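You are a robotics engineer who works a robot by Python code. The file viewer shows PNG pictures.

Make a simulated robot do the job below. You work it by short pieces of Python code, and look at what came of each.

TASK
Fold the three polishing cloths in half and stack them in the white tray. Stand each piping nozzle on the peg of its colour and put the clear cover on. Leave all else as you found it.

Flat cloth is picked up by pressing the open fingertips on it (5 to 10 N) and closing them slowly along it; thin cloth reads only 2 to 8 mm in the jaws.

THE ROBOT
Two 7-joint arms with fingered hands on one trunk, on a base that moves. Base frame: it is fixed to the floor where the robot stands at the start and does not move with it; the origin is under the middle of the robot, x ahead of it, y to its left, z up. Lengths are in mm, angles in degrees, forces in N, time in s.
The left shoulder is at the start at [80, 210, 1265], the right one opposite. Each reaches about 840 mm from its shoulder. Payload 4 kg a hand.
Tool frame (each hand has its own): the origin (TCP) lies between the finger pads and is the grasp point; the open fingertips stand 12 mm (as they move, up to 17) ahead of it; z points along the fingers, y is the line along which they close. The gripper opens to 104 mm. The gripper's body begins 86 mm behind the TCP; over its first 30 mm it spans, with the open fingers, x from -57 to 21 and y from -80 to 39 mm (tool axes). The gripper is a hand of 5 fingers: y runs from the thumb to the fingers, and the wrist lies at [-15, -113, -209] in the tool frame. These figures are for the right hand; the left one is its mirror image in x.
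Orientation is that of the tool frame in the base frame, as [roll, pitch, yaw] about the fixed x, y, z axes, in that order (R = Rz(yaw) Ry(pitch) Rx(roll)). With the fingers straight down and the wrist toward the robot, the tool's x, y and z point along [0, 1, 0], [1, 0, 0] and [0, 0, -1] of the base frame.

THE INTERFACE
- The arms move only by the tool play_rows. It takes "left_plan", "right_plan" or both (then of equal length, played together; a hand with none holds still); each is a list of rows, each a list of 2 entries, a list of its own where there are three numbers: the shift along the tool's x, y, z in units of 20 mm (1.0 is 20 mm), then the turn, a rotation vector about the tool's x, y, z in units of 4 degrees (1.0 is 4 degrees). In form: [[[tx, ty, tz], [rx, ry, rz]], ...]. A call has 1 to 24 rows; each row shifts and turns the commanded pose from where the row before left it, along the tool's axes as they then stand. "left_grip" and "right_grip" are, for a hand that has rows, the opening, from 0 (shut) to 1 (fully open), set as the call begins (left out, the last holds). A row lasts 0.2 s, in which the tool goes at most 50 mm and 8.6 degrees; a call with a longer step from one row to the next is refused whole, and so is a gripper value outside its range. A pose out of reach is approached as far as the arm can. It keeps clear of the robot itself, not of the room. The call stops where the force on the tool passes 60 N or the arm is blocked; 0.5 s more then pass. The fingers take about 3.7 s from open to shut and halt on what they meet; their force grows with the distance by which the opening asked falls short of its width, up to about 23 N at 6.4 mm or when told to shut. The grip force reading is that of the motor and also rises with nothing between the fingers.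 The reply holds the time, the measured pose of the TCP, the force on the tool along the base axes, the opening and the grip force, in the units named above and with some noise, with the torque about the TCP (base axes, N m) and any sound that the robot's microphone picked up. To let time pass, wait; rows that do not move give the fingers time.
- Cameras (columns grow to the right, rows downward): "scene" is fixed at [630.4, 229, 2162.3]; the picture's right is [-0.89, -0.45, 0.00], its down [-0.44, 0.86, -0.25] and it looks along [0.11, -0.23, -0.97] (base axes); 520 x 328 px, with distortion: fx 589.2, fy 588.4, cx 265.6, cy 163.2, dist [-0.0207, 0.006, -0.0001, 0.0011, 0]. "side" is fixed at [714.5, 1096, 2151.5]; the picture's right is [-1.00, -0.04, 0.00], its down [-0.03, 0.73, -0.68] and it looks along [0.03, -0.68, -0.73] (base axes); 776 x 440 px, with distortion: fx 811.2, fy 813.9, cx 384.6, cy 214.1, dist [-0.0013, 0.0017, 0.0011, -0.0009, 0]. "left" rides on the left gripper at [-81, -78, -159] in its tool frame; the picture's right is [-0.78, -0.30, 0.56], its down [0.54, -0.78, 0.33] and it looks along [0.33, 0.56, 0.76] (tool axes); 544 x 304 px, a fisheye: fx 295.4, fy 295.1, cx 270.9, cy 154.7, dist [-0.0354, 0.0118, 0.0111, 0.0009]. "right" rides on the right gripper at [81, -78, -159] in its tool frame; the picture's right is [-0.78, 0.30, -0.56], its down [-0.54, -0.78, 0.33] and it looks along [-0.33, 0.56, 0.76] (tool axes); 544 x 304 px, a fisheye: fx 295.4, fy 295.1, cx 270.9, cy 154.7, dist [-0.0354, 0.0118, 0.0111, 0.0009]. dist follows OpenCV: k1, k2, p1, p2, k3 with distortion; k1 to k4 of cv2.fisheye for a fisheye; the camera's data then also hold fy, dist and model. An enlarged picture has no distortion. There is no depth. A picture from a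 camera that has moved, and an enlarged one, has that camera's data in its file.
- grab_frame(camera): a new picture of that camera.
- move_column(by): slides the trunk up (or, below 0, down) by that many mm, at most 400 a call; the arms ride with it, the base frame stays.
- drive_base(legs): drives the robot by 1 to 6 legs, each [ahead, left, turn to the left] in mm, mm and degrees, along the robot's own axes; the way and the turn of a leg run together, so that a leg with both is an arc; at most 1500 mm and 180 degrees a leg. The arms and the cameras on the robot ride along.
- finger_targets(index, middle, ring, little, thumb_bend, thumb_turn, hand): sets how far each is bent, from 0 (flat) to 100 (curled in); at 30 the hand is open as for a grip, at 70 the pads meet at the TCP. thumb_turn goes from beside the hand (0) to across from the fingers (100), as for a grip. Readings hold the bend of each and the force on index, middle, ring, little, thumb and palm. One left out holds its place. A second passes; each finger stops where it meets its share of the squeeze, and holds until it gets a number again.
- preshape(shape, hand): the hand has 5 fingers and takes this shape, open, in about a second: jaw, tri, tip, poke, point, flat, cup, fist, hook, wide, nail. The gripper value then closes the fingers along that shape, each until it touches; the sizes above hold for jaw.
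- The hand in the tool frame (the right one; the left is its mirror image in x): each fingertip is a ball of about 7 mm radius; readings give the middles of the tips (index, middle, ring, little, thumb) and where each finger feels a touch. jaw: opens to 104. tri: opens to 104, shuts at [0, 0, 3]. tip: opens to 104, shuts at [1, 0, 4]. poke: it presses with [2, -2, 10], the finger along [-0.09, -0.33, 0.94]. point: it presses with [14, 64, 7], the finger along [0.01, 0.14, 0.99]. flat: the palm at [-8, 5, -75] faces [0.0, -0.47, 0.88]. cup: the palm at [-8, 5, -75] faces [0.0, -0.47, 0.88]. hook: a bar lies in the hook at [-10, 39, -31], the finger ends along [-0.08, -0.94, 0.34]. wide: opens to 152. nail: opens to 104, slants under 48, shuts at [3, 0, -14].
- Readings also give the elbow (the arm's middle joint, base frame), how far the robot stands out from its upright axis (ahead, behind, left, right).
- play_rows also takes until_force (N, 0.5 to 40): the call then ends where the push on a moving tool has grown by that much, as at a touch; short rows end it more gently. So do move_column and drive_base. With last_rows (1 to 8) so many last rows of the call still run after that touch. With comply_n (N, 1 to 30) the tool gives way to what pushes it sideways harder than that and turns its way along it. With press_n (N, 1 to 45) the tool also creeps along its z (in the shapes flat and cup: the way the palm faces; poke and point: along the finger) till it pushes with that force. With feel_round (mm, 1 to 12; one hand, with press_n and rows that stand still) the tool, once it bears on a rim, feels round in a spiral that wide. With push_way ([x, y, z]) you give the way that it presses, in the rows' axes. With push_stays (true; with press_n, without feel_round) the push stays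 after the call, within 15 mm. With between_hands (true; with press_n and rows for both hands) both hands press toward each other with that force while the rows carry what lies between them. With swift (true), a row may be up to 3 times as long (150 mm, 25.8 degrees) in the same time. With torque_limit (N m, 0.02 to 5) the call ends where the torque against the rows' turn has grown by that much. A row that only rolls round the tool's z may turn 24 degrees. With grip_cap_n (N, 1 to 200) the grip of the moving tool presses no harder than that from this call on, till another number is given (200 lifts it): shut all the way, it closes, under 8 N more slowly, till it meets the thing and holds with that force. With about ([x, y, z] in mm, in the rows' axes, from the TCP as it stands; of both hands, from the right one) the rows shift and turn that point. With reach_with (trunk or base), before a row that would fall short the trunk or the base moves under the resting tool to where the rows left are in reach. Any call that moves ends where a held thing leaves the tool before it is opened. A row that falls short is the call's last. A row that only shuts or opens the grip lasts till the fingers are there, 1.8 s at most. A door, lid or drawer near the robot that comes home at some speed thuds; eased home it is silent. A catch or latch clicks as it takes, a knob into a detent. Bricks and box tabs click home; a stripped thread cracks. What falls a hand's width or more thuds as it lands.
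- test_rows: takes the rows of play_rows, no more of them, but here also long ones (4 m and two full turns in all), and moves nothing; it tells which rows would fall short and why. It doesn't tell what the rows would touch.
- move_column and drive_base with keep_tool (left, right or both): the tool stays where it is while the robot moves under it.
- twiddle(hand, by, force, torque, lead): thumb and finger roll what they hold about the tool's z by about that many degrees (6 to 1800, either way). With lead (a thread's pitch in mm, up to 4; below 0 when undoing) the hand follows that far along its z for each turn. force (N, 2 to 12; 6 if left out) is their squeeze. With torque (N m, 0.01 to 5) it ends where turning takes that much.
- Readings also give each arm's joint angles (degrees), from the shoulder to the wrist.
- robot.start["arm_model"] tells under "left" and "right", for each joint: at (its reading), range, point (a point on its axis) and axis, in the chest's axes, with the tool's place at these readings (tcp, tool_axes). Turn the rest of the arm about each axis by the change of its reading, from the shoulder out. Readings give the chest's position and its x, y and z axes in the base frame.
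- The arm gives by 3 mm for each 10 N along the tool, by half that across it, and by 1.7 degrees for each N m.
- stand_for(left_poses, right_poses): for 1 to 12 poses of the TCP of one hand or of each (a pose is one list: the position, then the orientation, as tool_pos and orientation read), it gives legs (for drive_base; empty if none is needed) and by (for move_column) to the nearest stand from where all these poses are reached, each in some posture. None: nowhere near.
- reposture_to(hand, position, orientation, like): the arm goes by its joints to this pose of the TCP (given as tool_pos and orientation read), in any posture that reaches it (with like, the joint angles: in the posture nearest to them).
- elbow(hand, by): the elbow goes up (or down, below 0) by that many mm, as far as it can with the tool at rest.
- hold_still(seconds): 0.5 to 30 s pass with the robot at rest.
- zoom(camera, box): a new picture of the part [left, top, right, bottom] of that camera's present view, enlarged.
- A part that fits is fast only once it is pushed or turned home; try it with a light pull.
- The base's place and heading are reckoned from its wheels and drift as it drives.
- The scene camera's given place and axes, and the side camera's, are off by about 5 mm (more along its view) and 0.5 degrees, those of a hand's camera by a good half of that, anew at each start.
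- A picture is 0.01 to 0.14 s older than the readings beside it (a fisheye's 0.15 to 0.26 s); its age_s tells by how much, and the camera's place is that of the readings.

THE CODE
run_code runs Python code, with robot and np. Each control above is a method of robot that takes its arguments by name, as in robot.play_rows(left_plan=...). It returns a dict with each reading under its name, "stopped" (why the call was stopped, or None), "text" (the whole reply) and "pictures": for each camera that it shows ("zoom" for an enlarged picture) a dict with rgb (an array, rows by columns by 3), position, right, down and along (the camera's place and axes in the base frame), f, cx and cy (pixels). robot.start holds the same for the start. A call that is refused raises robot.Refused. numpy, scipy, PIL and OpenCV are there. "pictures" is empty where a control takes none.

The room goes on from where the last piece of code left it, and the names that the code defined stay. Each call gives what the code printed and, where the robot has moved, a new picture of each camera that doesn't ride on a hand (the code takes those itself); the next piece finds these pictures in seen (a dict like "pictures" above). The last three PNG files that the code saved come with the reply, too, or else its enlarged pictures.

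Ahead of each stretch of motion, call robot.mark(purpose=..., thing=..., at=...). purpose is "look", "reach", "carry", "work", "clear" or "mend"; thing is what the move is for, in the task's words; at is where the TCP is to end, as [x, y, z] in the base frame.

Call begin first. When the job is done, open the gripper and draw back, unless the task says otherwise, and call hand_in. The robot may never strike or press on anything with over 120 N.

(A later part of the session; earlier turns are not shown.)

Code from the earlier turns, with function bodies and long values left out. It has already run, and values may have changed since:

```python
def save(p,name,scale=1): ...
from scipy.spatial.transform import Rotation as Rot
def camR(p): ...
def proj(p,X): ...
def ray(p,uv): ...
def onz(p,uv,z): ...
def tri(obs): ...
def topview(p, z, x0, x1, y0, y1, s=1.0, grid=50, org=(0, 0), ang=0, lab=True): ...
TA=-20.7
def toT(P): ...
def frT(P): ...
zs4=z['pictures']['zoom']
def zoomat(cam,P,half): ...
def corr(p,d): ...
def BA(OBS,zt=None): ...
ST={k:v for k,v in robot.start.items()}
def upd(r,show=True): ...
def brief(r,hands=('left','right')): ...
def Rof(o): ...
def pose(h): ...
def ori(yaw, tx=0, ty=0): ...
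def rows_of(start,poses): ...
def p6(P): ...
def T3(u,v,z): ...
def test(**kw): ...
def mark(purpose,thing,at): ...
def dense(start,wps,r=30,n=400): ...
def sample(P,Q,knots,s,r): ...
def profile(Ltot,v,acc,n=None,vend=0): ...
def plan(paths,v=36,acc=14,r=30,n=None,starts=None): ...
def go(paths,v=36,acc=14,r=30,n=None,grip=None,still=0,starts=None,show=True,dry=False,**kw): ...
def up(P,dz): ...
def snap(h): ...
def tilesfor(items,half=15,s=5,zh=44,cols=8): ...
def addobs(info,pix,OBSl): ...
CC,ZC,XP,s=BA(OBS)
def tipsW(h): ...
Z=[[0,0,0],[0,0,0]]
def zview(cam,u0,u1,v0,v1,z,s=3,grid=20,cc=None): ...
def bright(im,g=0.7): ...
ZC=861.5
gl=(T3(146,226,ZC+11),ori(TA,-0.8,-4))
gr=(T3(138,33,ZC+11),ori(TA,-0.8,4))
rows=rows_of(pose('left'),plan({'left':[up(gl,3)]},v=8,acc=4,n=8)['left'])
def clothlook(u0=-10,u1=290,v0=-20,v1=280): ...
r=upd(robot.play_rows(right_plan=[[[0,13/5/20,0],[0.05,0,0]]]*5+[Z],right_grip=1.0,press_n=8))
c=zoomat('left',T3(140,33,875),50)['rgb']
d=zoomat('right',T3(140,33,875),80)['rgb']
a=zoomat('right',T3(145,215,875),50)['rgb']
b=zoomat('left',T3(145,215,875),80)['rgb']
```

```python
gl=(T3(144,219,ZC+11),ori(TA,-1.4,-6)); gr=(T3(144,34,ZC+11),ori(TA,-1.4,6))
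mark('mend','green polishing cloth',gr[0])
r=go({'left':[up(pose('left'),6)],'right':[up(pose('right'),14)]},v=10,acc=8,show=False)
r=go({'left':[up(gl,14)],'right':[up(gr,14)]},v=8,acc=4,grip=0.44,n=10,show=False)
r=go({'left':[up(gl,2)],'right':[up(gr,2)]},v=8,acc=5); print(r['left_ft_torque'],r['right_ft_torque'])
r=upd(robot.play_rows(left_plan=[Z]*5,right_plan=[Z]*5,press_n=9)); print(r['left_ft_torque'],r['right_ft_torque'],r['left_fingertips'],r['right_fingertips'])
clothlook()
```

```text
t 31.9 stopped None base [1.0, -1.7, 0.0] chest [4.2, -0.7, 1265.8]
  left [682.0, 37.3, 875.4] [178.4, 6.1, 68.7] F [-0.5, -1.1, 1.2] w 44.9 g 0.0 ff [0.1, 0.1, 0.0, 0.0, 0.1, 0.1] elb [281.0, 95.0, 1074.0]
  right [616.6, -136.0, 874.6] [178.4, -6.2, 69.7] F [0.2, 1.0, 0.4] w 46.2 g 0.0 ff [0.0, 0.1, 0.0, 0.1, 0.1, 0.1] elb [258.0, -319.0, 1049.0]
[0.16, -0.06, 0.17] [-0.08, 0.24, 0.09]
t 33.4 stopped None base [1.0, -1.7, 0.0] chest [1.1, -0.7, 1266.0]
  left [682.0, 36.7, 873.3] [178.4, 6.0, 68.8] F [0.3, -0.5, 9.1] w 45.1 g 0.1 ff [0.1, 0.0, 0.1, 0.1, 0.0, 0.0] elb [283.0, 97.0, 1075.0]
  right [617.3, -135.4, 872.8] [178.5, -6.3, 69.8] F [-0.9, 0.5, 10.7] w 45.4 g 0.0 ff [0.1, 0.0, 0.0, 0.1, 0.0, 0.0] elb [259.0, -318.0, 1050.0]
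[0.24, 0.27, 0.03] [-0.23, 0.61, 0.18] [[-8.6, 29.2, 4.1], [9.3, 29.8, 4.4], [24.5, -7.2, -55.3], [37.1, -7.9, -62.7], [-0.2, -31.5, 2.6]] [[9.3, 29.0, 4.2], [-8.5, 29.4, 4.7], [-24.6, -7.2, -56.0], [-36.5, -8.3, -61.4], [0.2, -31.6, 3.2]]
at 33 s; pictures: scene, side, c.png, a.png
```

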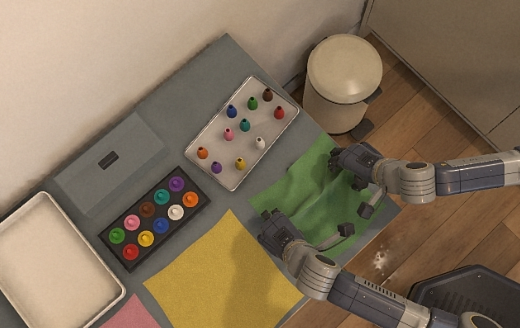

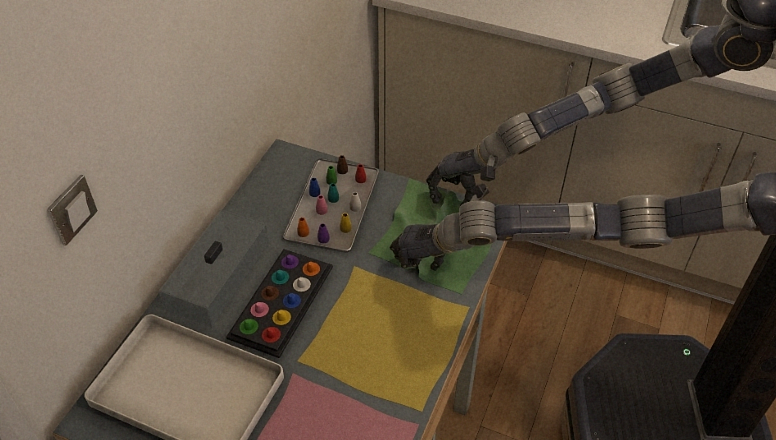

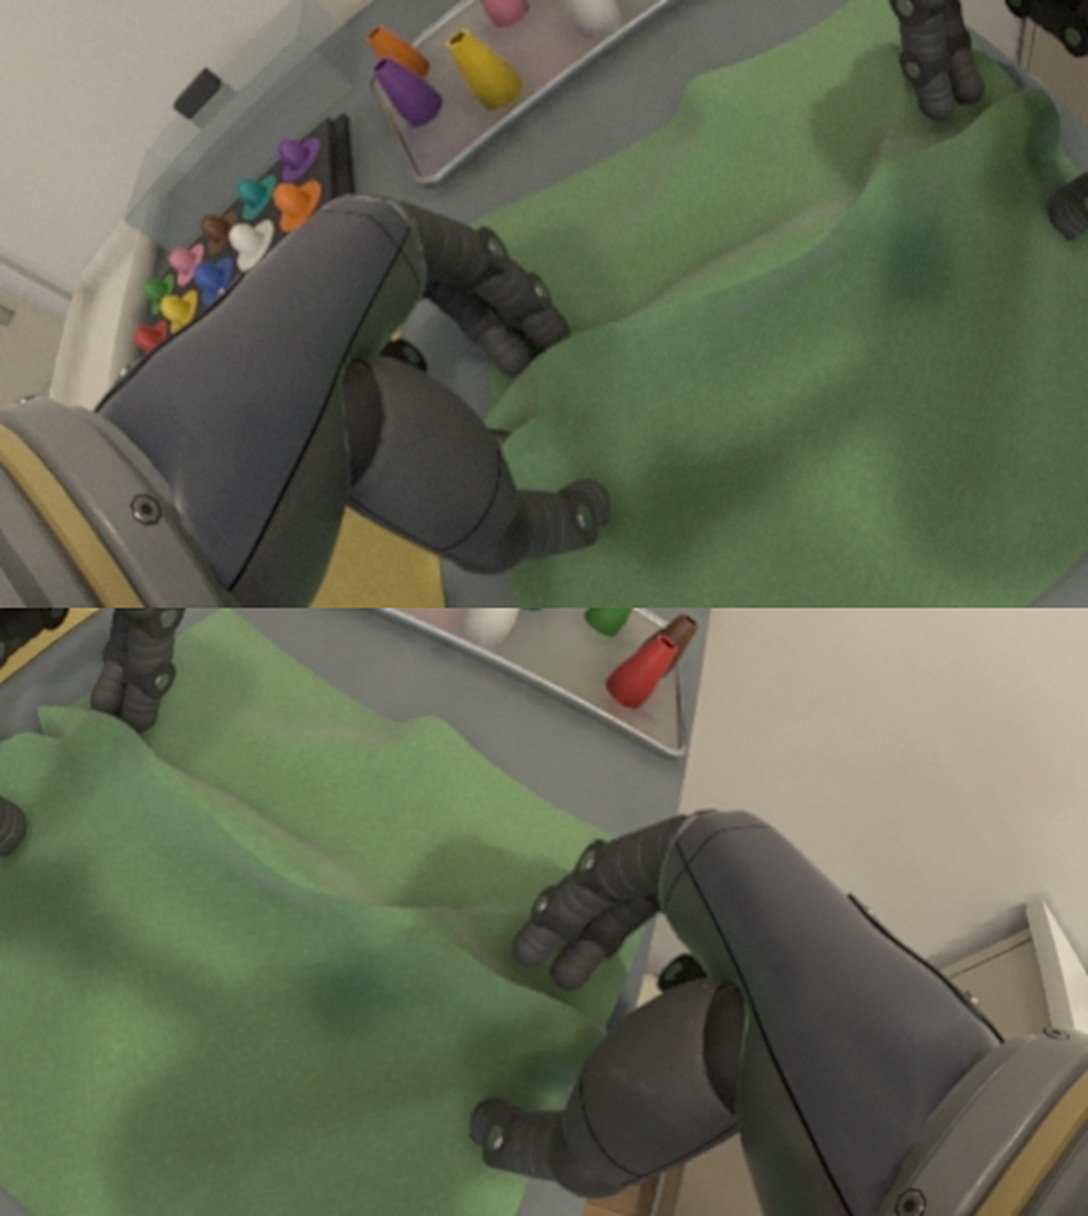

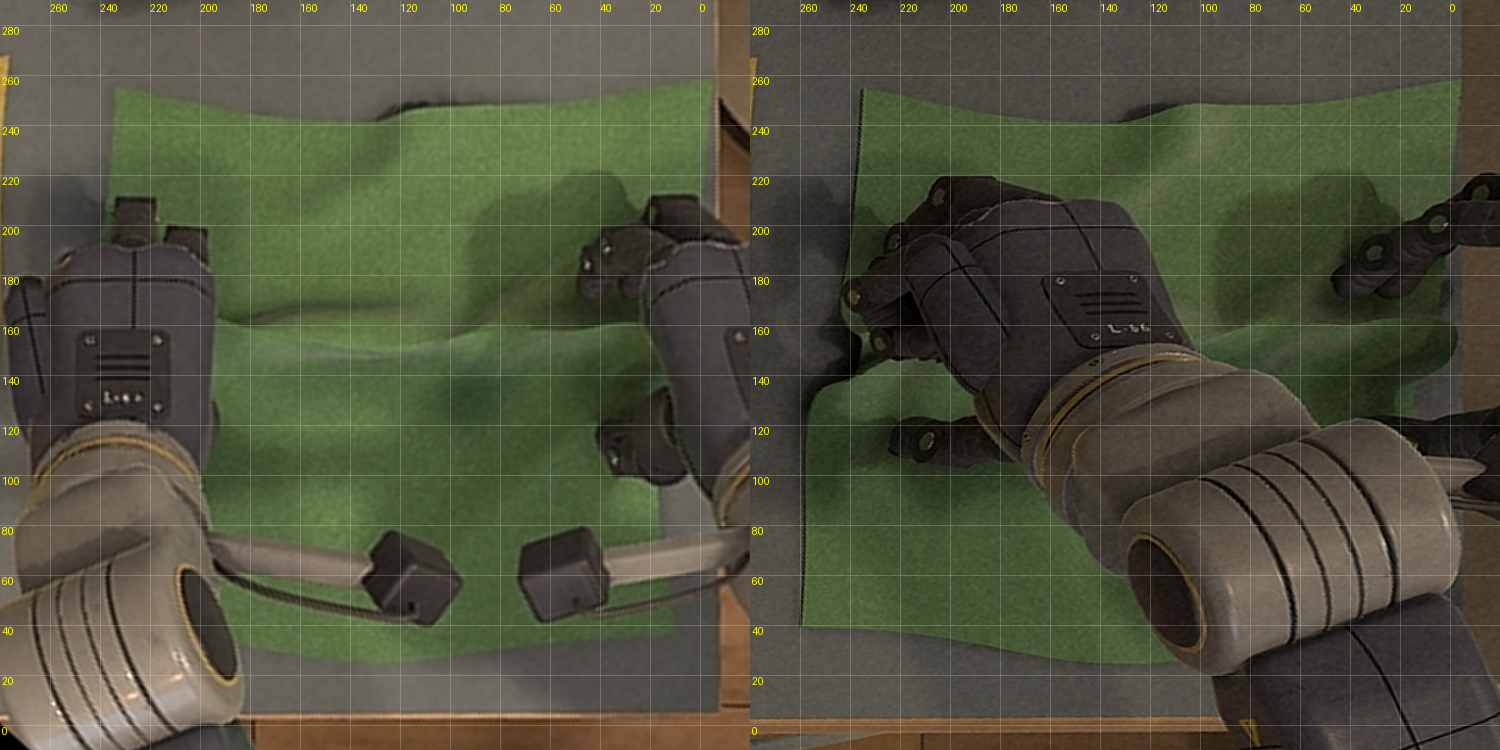

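```python
rw=[[[0,0,0],[0.5/4,0,0]]]+[Z]*4
r=upd(robot.play_rows(left_plan=rw,right_plan=rw,left_grip=0.2,right_grip=0.2,press_n=8)); print(r['left_ft_torque'],r['right_ft_torque'],r['left_fingertips'],r['right_fingertips'])
c=zoomat('left',T3(144,33,875),50)['rgb']; d=zoomat('right',T3(144,33,875),80)['rgb']
a=zoomat('right',T3(145,215,875),50)['rgb']; b=zoomat('left',T3(145,215,875),80)['rgb']
save(bright(np.vstack([np.hstack([a,b]),np.hstack([c,d])])),'b.png',1.0)
save(np.hstack([zview('scene',-10,290,-20,280,ZC,2.5),zview('side',-10,290,-20,280,ZC,2.5)]),'a.png')
```

```text
t 34.9 stopped None base [1.1, -1.7, 0.0] chest [2.6, -0.9, 1266.0]
  left [683.7, 36.3, 870.4] [178.8, 5.9, 69.0] F [1.8, -0.8, 7.1] w 13.9 g 2.8 ff [0.0, 0.0, 0.0, 0.0, 0.1, 0.0] elb [284.0, 97.0, 1076.0]
  right [618.4, -136.3, 870.4] [178.4, -6.3, 69.8] F [2.7, -1.6, 6.5] w 13.0 g 2.3 ff [0.1, 0.0, 0.0, 0.1, 0.0, 0.0] elb [258.0, -317.0, 1049.0]
[0.05, -0.04, -0.02] [-0.15, 0.39, 0.07] [[-8.0, 10.2, 3.8], [9.4, 10.7, 1.2], [25.4, -5.9, -64.9], [36.0, -7.3, -69.8], [-0.9, -7.2, 0.4]] [[7.8, 10.6, 2.9], [-9.1, 10.4, 1.9], [-24.2, -4.9, -64.1], [-36.3, -6.6, -70.3], [0.3, -6.2, 1.3]]
at 35 s; pictures: scene, side, b.png, a.png
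```

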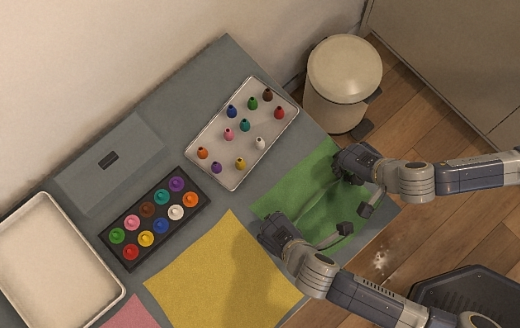

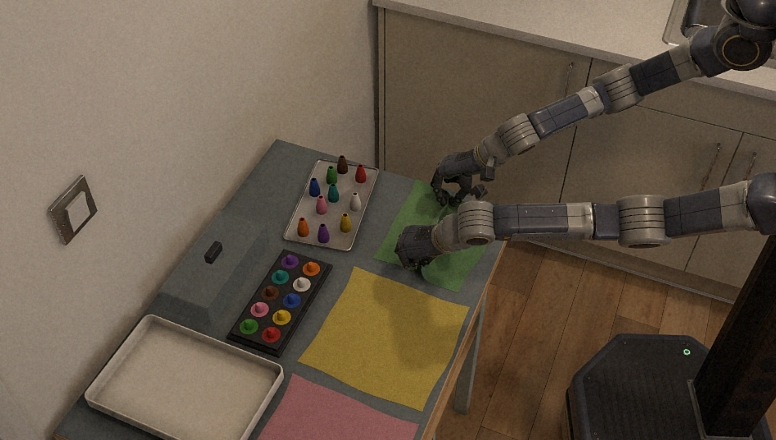

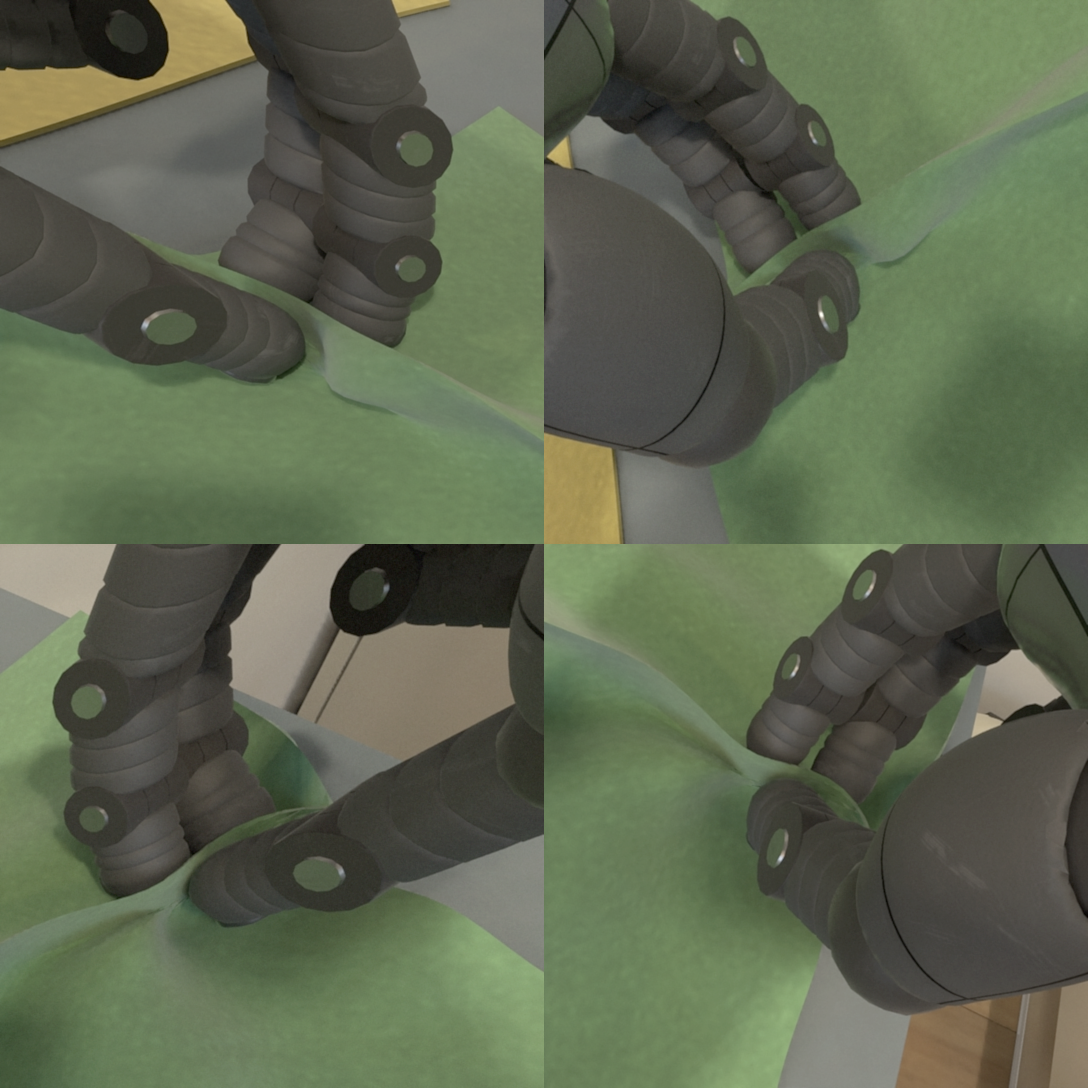

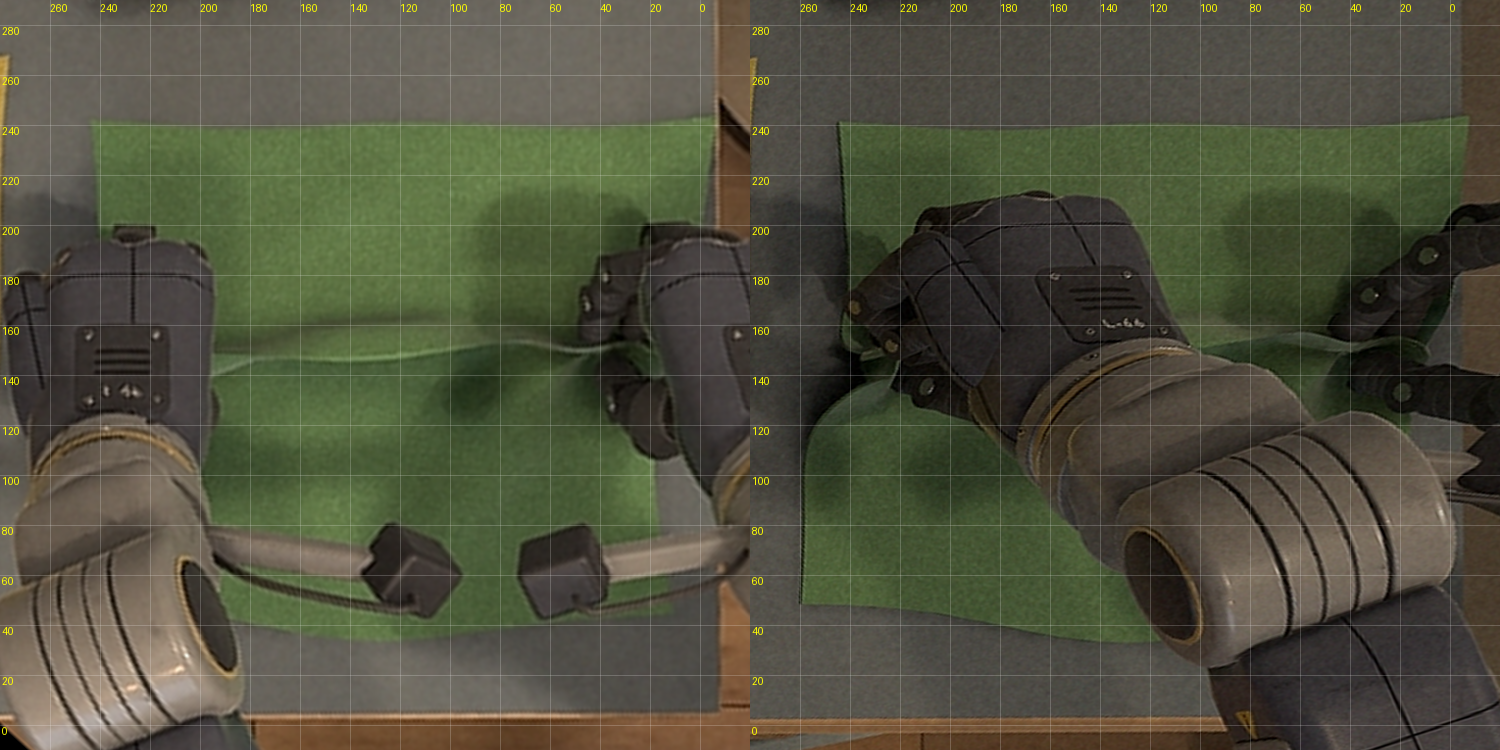

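```python
r=upd(robot.play_rows(left_plan=[Z]*4,right_plan=[Z]*4,left_grip=0.0,right_grip=0.0,press_n=6,grip_cap_n=12)); print(r['left_fingertips'],r['right_fingertips'])
c=zoomat('left',T3(144,33,875),50)['rgb']; d=zoomat('right',T3(144,33,875),80)['rgb']
a=zoomat('right',T3(145,215,875),50)['rgb']; b=zoomat('left',T3(145,215,875),80)['rgb']
save(bright(np.vstack([np.hstack([a,b]),np.hstack([c,d])])),'b.png',1.0)
```

```text
t 36.4 stopped None base [1.0, -1.7, 0.0] chest [3.7, -1.0, 1265.8]
  left [683.7, 35.9, 871.4] [178.8, 5.9, 68.9] F [2.9, -2.3, 6.4] w 8.0 g 12.1 ff [0.1, 0.1, 0.0, 0.0, 0.0, 0.1] elb [283.0, 97.0, 1076.0]
  right [618.9, -136.1, 870.8] [178.5, -6.3, 69.9] F [3.3, -0.2, 4.9] w 10.1 g 12.2 ff [0.0, 0.1, 0.0, 0.1, 0.1, 0.1] elb [258.0, -318.0, 1049.0]
[[-8.5, 9.0, 3.1], [9.4, 8.9, 2.1], [24.9, -3.9, -64.1], [37.0, -4.5, -69.8], [-1.2, -6.3, 0.8]] [[8.8, 8.6, 2.5], [-9.0, 8.8, 2.0], [-25.4, -5.2, -64.9], [-36.9, -6.1, -71.1], [0.8, -6.1, 0.7]]
at 36 s; pictures: scene, side, b.png
```

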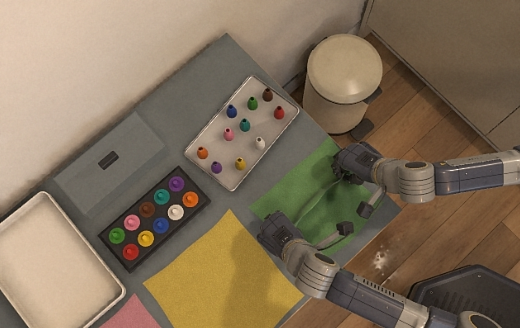

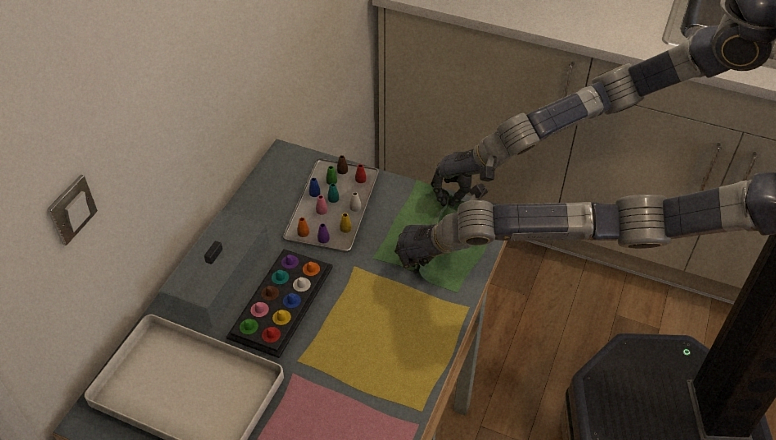

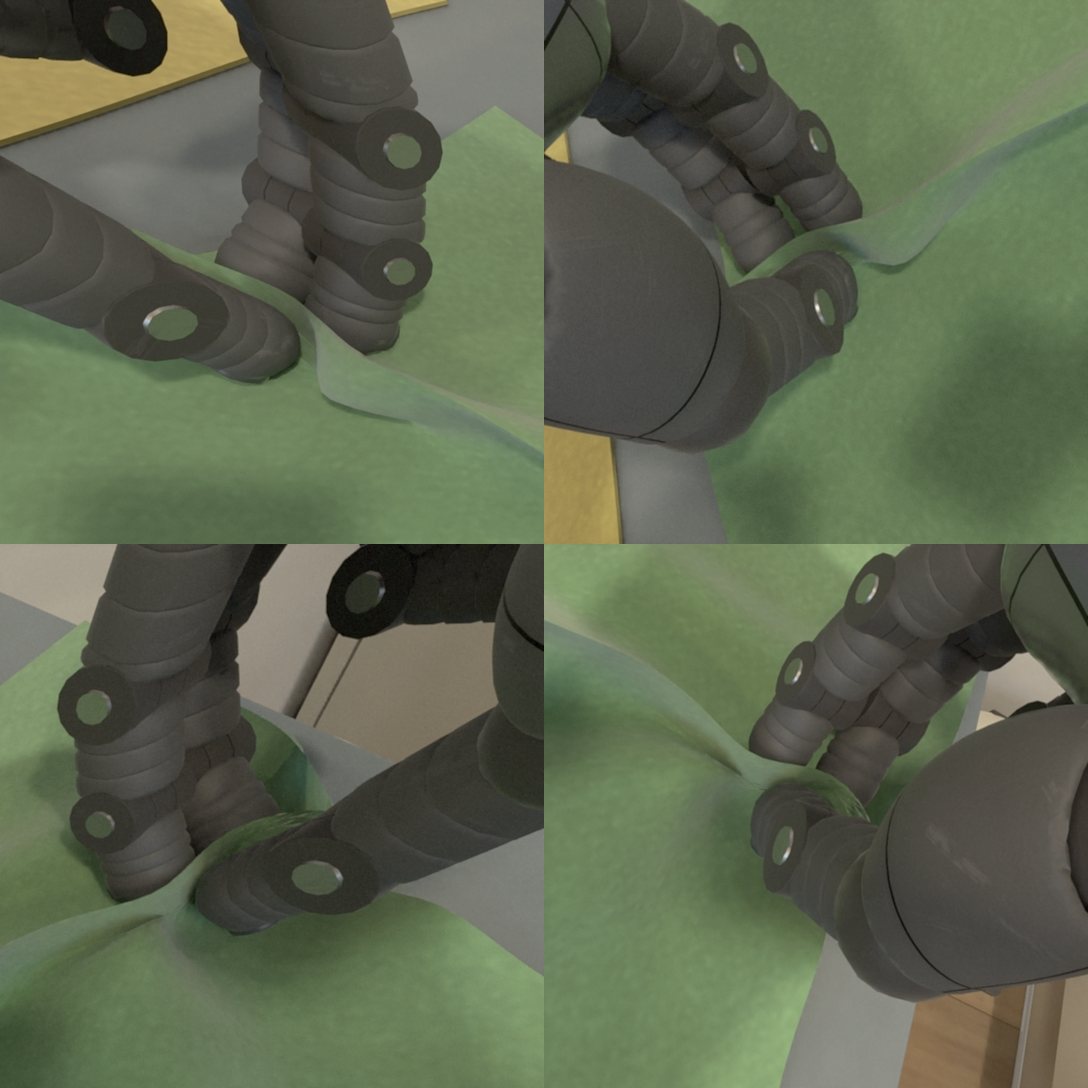

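```python
pl,pr=pose('left'),pose('right')
mark('work','green polishing cloth',up(pr,165)[0])
r=go({'left':[up(pl,165)],'right':[up(pr,165)]},v=14,acc=3)
print(r['left_fingertips'],r['right_fingertips'])
L2=snap('left');R2=snap('right'); save(bright(np.vstack([L2['rgb'],R2['rgb']])),'c.png',2)
z=robot.zoom(camera='side',box=[330,70,560,300])['pictures']['zoom']; save(bright(z['rgb']),'b.png',1.5)
z=robot.zoom(camera='scene',box=[220,100,420,280])['pictures']['zoom']; save(bright(z['rgb']),'a.png',2)
```

```text
t 40.3 stopped None base [1.0, -1.7, 0.0] chest [4.4, -0.8, 1266.5]
  left [683.1, 37.0, 1033.1] [179.2, 6.0, 68.9] F [0.1, -0.6, 0.1] w 6.7 g 12.1 ff [0.0, 0.1, 0.1, 0.0, 0.0, 0.0] elb [308.0, 75.0, 1125.0]
  right [618.3, -135.5, 1031.4] [178.9, -6.2, 69.7] F [0.5, 1.2, 0.2] w 8.8 g 12.2 ff [0.0, 0.1, 0.0, 0.0, 0.0, 0.0] elb [306.0, -329.0, 1108.0]
[[-8.5, 9.0, 3.1], [9.4, 8.7, 2.7], [24.9, -3.9, -64.1], [37.0, -4.5, -69.8], [-0.2, -5.5, 1.8]] [[8.9, 9.0, 2.8], [-9.6, 7.2, 1.9], [-26.1, -4.9, -64.7], [-36.9, -6.1, -71.1], [1.5, -4.4, 2.0]]
at 41 s; pictures: scene, side, c.png, b.png, a.png
```

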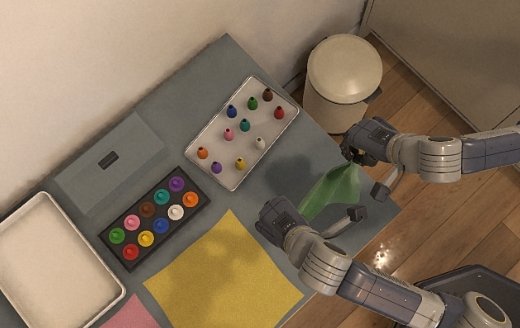

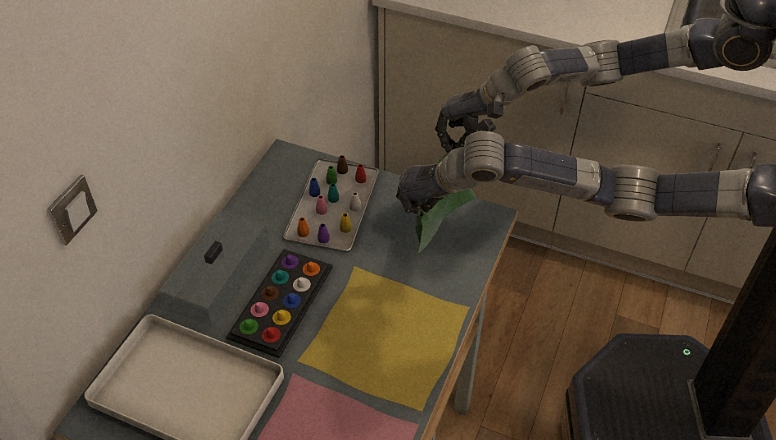

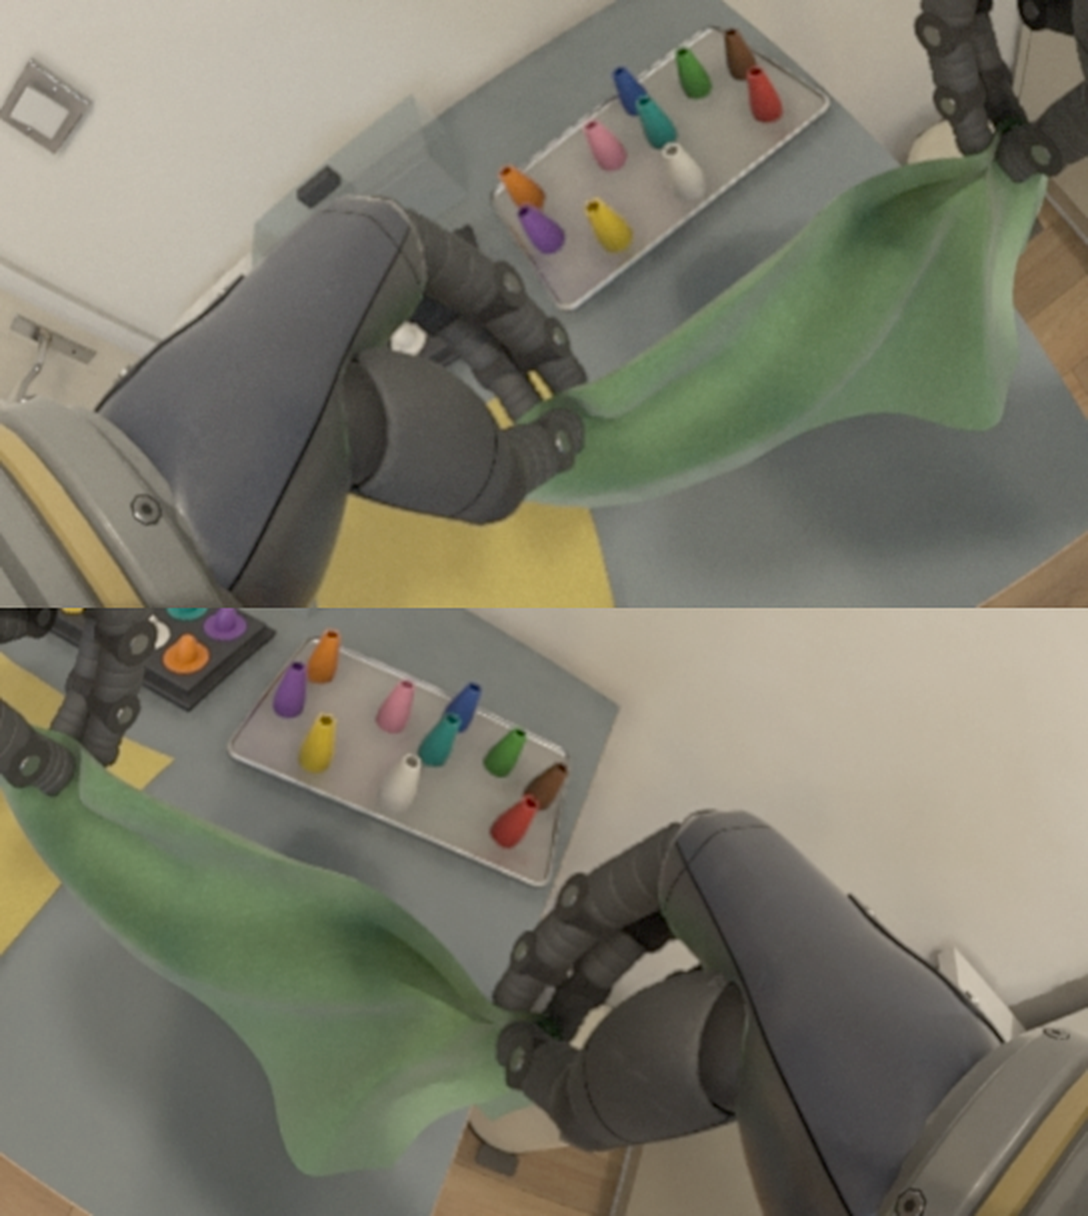

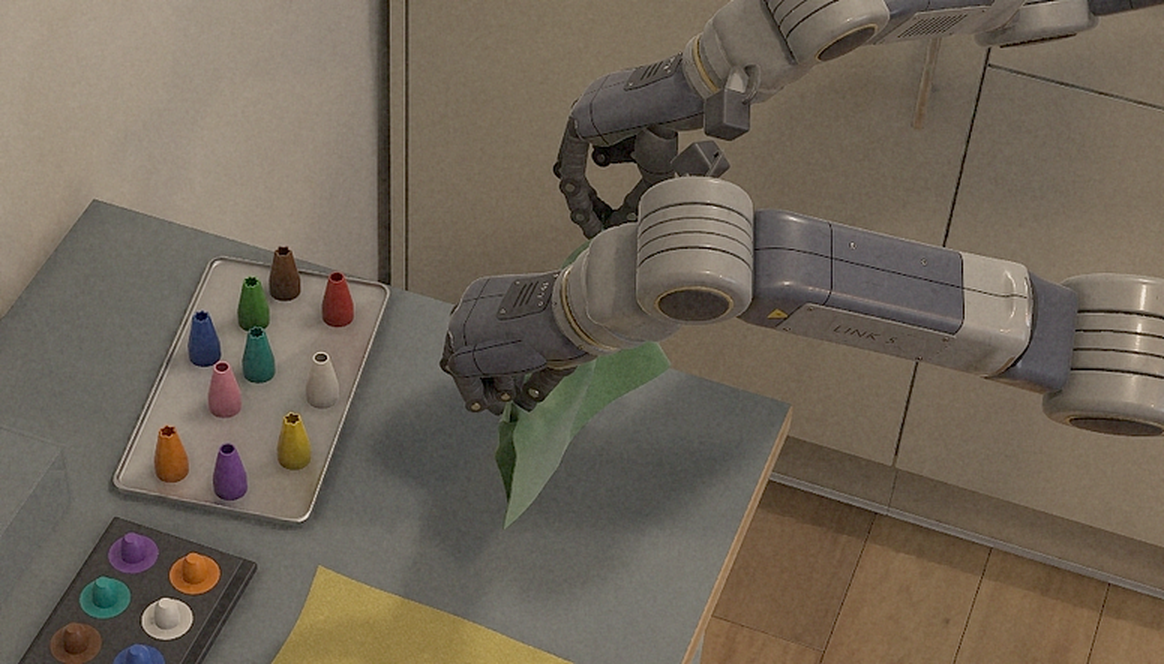

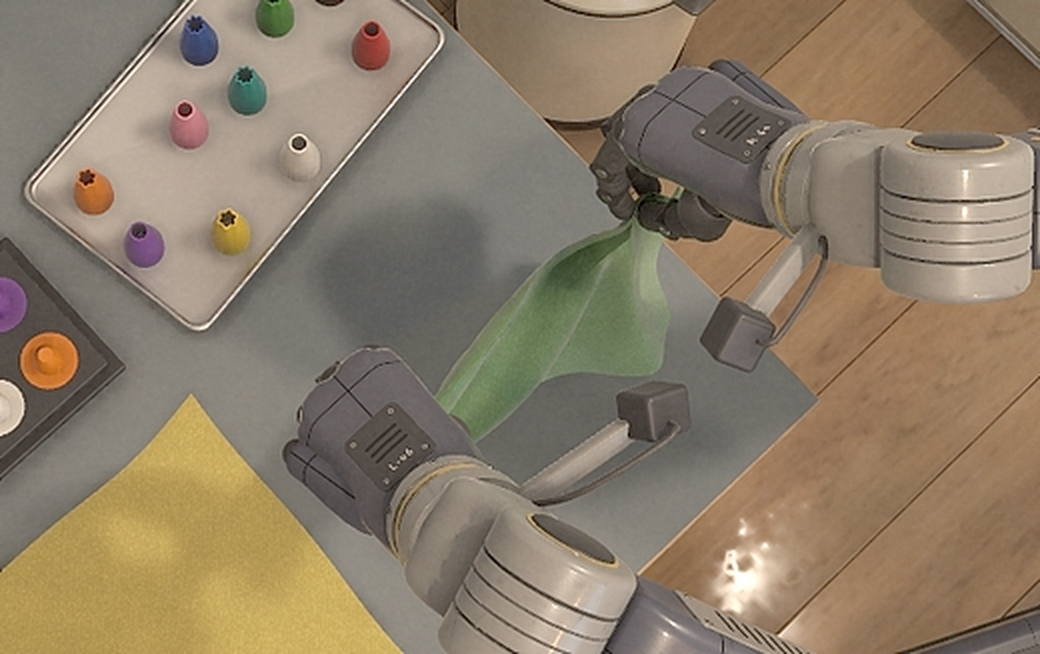

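```python
zl=robot.zoom(camera='left',box=[0,10,90,100])['pictures']['zoom']
zd=robot.zoom(camera='side',box=[10,165,140,255])['pictures']['zoom']
save(bright(zl['rgb']),'a.png'); save(bright(zd['rgb']),'b.png')
print('skirting',toT(onz(corr(zs4,CC['scene']),np.array([(445,472),(520,410)])/2,0)))
```

```text
skirting [[ 607.33 -268.32    0.  ]
 [ 605.94 -347.37    0.  ]]
at 41 s; pictures: a.png, b.png
```

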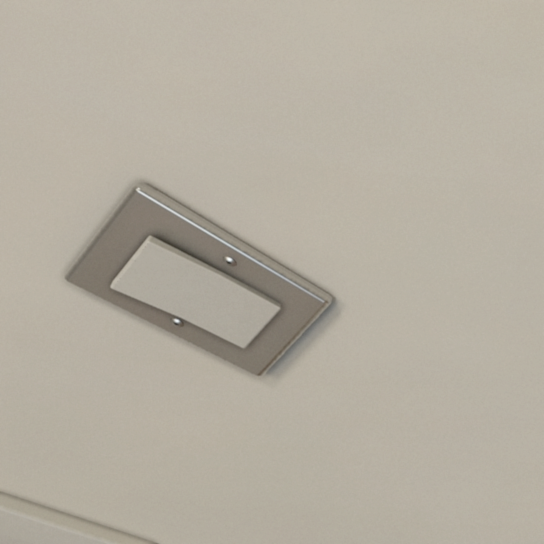

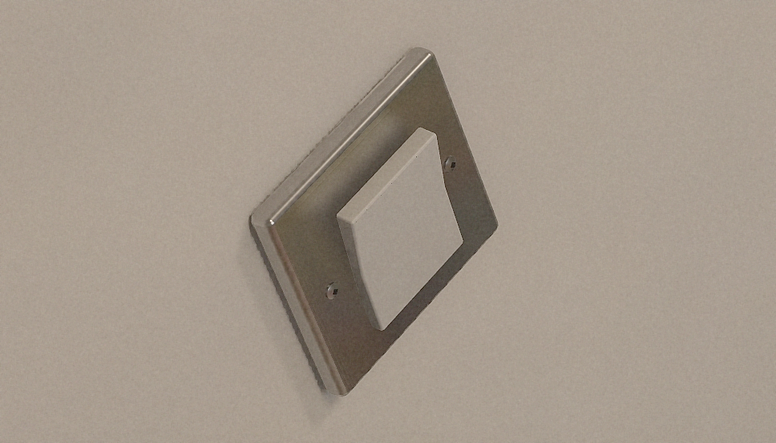

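```python
for a,b in (((231,260),(451,165)),((178,322),(333,291))):
    X,e=tri([(corr(zl,CC['left']),a),(corr(zd,CC['side']),b)]); print(toT(X),e)
def virt(P,stand):
    """pose P (base frame) as it would be relative to the robot standing at stand=(u,v,heading in table frame), mapped on the present stand"""
    b=T3(stand[0],stand[1],0); hd=stand[2]+TA; x,y,h=ST['robot x, y, heading']
    Rz=Rot.from_euler('z',h-hd,degrees=True)
    return (Rz.apply(P[0]-b)+[x,y,0],Rz*P[1])
def pair(uc,v,z,sep=196,tx=0,tl=2,tr=7):
    return {'left':(T3(uc+sep/2,v,z),ori(TA-90,tx,tl)),'right':(T3(uc-sep/2,v,z),ori(TA-90,tx,tr))}
for stand in [(150,1100,-90),(150,1100,-80),(100,1100,-75)]:
    print(stand)
    seq=[pair(425,590,1030),pair(425,590,990),pair(425,700,885,tx=20),pair(425,730,960,tx=10),pair(140,680,930,tl=-5,tr=5),pair(140,680,872,tl=-5,tr=5),pair(140,680,1030,tl=-5,tr=5),pair(140,405,930,tl=-5,tr=5),pair(140,405,872,tl=-5,tr=5),pair(140,405,1030,tl=-5,tr=5)]
    t=robot.test_rows(**{h+'_plan':rows_of(pose(h),[virt(s[h],stand) for s in seq]) for h in('left','right')}); print(t['text'][:700])
```

```text
[[ 611.21  559.64 1190.93]] [0.8, 0.8]
[[ 610.72  621.95 1191.28]] [0.6, 0.6]
(150, 1100, -90)
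every row is in reach
left fingertips at the last pose, as now bent (base frame): [[705.0, 78.0, 1028.0], [705.0, 95.0, 1026.0], [692.0, 117.0, 1093.0], [691.0, 129.0, 1097.0], [690.0, 85.0, 1028.0]]
right fingertips at the last pose, as now bent (base frame): [[704.0, -100.0, 1028.0], [702.0, -120.0, 1028.0], [690.0, -141.0, 1093.0], [689.0, -153.0, 1098.0], [690.0, -109.0, 1030.0]]
(150, 1100, -80)
every row is in reach
left fingertips at the last pose, as now bent (base frame): [[708.0, -45.0, 1028.0], [711.0, -29.0, 1026.0], [702.0, -5.0, 1093.0], [703.0, 7.0, 1097.0], [695.0, -36.0, 1028.0]]
right fingertips at the last pose, as now bent (base frame): [[677.0, -221.0, 1029.0], [671.0, -240.0, 1028.0], [655.0, -259.0, 1093.0], [652.0, -270.0, 1098.0], [661.0, -227.0, 1030.0]]
(100, 1100, -75)
every row is in reach
left fingertips at the last pose, as now bent (base frame): [[715.0, -59.0, 1028.0], [719.0, -42.0, 1027.0], [712.0, -18.0, 1093.0], [714.0, -5.0, 1097.0], [702.0, -48.0, 1028.0]]
right fingertips at the last pose, as now bent (base frame): [[668.0, -231.0, 1029.0], [661.0, -249.0, 1028.0], [643.0, -267.0, 1093.0], [640.0, -277.0, 1098.0], [652.0, -235.0, 1030.0]]
at 41 s; pictures: scene, side
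```

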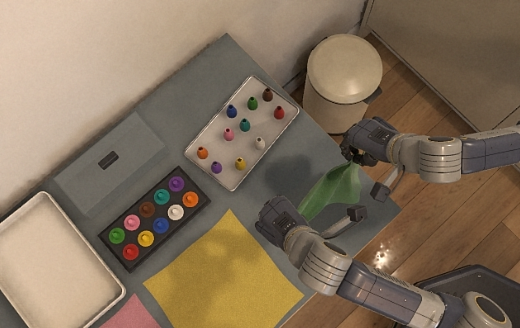

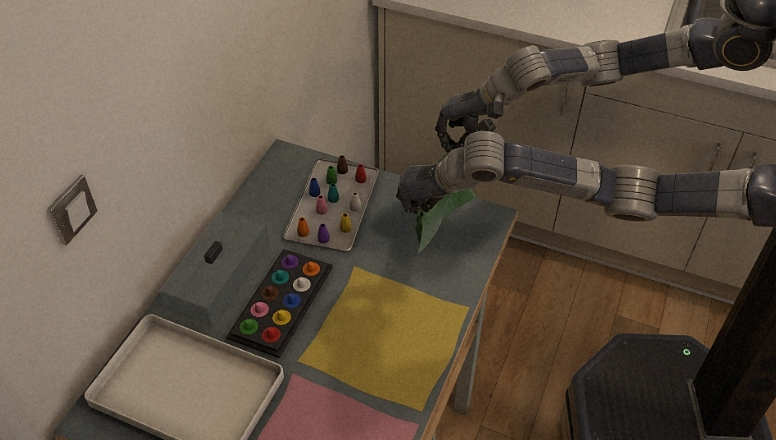

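```python
STAND=(150,1100,-85)
carry={h:virt(P,STAND) for h,P in pair(290,590,1040,sep=195,tx=-1,tl=-3,tr=6).items()}
print({h:p6(P) for h,P in carry.items()})
mark('carry','green polishing cloth',T3(325,590,1040))
r=go({h:[carry[h]] for h in carry},v=22,acc=6)
def leg_to(cur,tgt):
    th=np.radians(tgt[2]-cur[2]); c,s=np.cos(np.radians(cur[2])),np.sin(np.radians(cur[2]))
    d=np.array([[c,s],[-s,c]])@(np.array(tgt[:2])-np.array(cur[:2]))
    V=np.eye(2) if abs(th)<1e-6 else np.array([[np.sin(th),-(1-np.cos(th))],[1-np.cos(th),np.sin(th)]])/th
    w=np.linalg.solve(V,d); return [float(w[0]),float(w[1]),float(np.degrees(th))]
def standT():
    x,y,h=ST['robot x, y, heading']; t=toT([x,y,0])[0]; return (t[0],t[1],h-TA)
lg=leg_to(standT(),(-370,800,-15)); print(lg)
L2=snap('left');R2=snap('right'); save(bright(np.vstack([L2['rgb'],R2['rgb']])),'c.png',2)
```

```text
{'left': [529.7587849293591, 190.44681199548384, 1040.0, 178.99862793325255, 2.9995426675540395, 84.94759489601034], 'right': [512.7634150935658, -3.811154132406588, 1040.0, 178.99449284823686, -5.999082816572828, 85.10509878137364]}
t 43.8 stopped None base [1.0, -1.7, 0.0] chest [3.5, 0.1, 1266.1]
  left [529.1, 190.9, 1040.0] [179.3, 3.1, 85.0] F [0.0, -4.3, 1.8] w 6.5 g 12.3 ff [0.0, 0.0, 0.0, 0.0, 0.0, 0.0] elb [241.0, 93.0, 1041.0]
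  right [512.7, -1.7, 1040.0] [179.0, -6.1, 85.1] F [0.9, 2.8, -0.4] w 8.6 g 11.8 ff [0.0, 0.0, 0.0, 0.0, 0.0, 0.0] elb [318.0, -280.0, 1097.0]
[154.48754040893388, 865.3488130790458, -35.7]
at 44 s; pictures: scene, side, c.png
```

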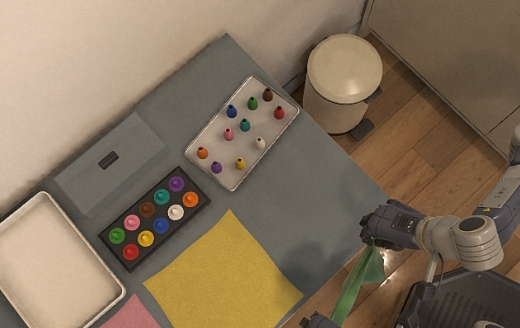

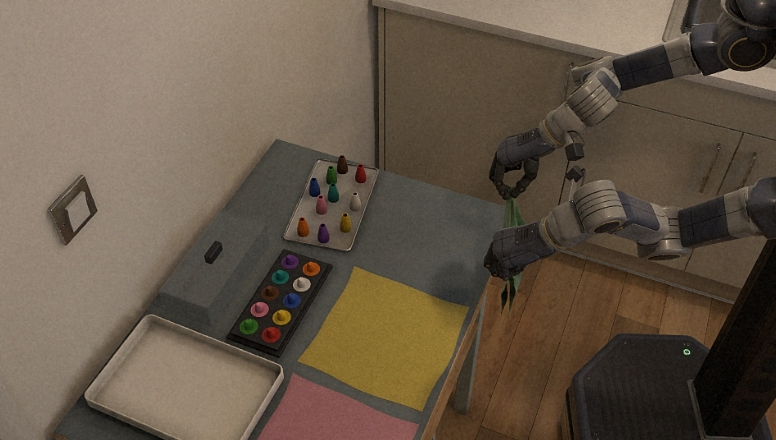

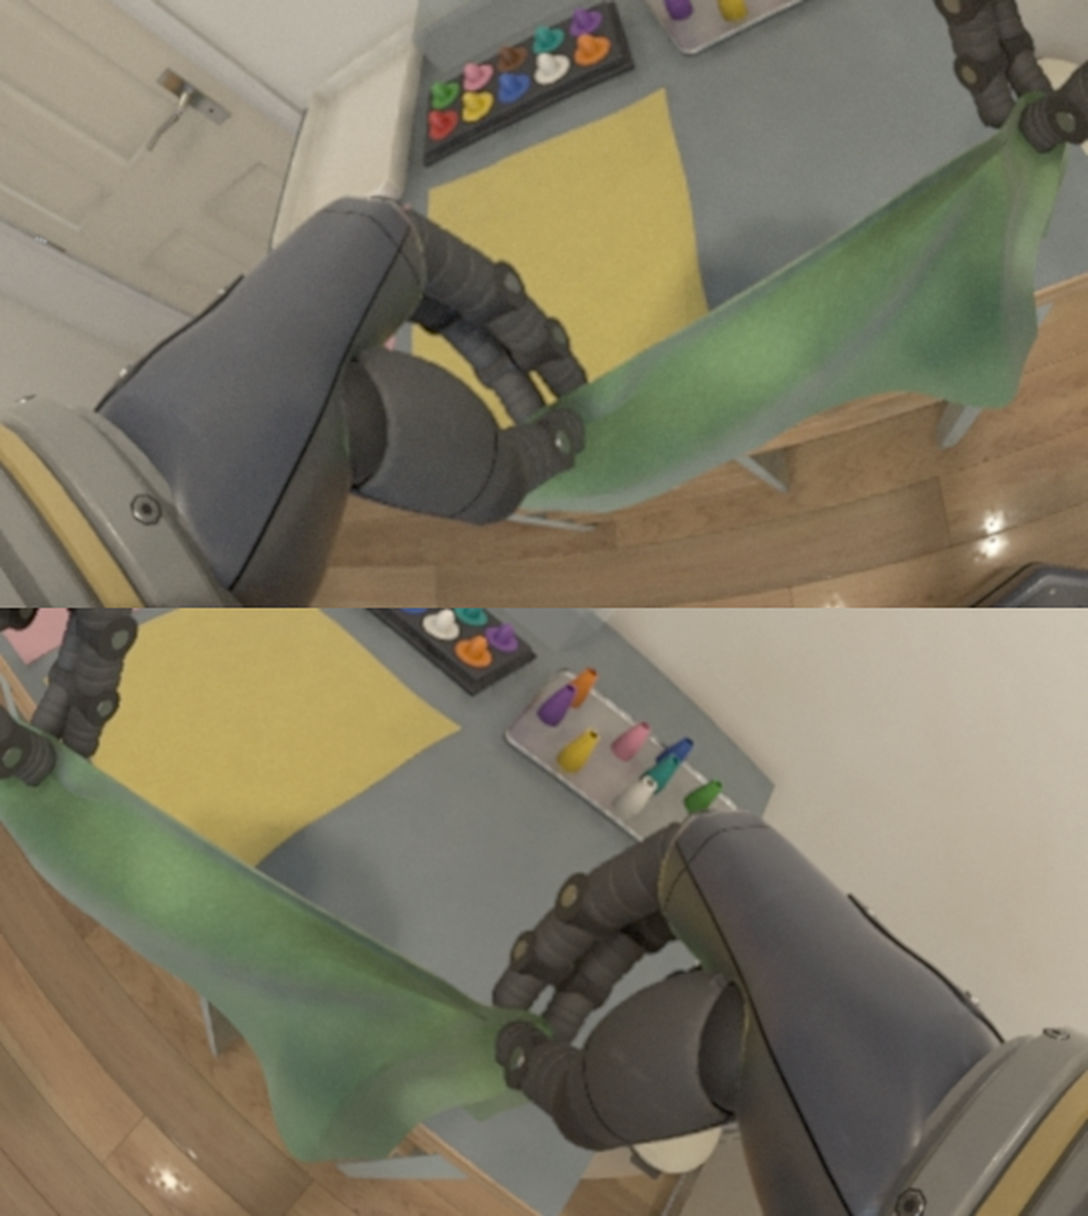

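```python
r=upd(robot.drive_base(legs=[lg])); print(standT(),r['stands out'])
L2=snap('left');R2=snap('right'); save(bright(np.vstack([L2['rgb'],R2['rgb']])),'c.png',2)
```

```text
t 49.1 stopped None base [413.1, 758.4, -37.2] chest [416.1, 759.4, 1266.1]
  left [949.2, 591.9, 1039.6] [179.4, 3.2, 47.6] F [-2.2, -3.0, -0.3] w 6.5 g 12.0 ff [0.0, 0.1, 0.0, 0.0, 0.0, 0.0] elb [660.0, 688.0, 1041.0]
  right [818.7, 448.7, 1040.0] [179.1, -5.9, 47.8] F [1.8, 2.6, -0.3] w 8.6 g 11.8 ff [0.0, 0.0, 0.0, 0.1, 0.0, 0.0] elb [495.0, 345.0, 1097.0]
(np.float64(-362.65864359858114), np.float64(798.7749859774262), -16.500000000000004) [580.0, 270.0, 300.0, 350.0]
at 49 s; pictures: scene, side, c.png
```

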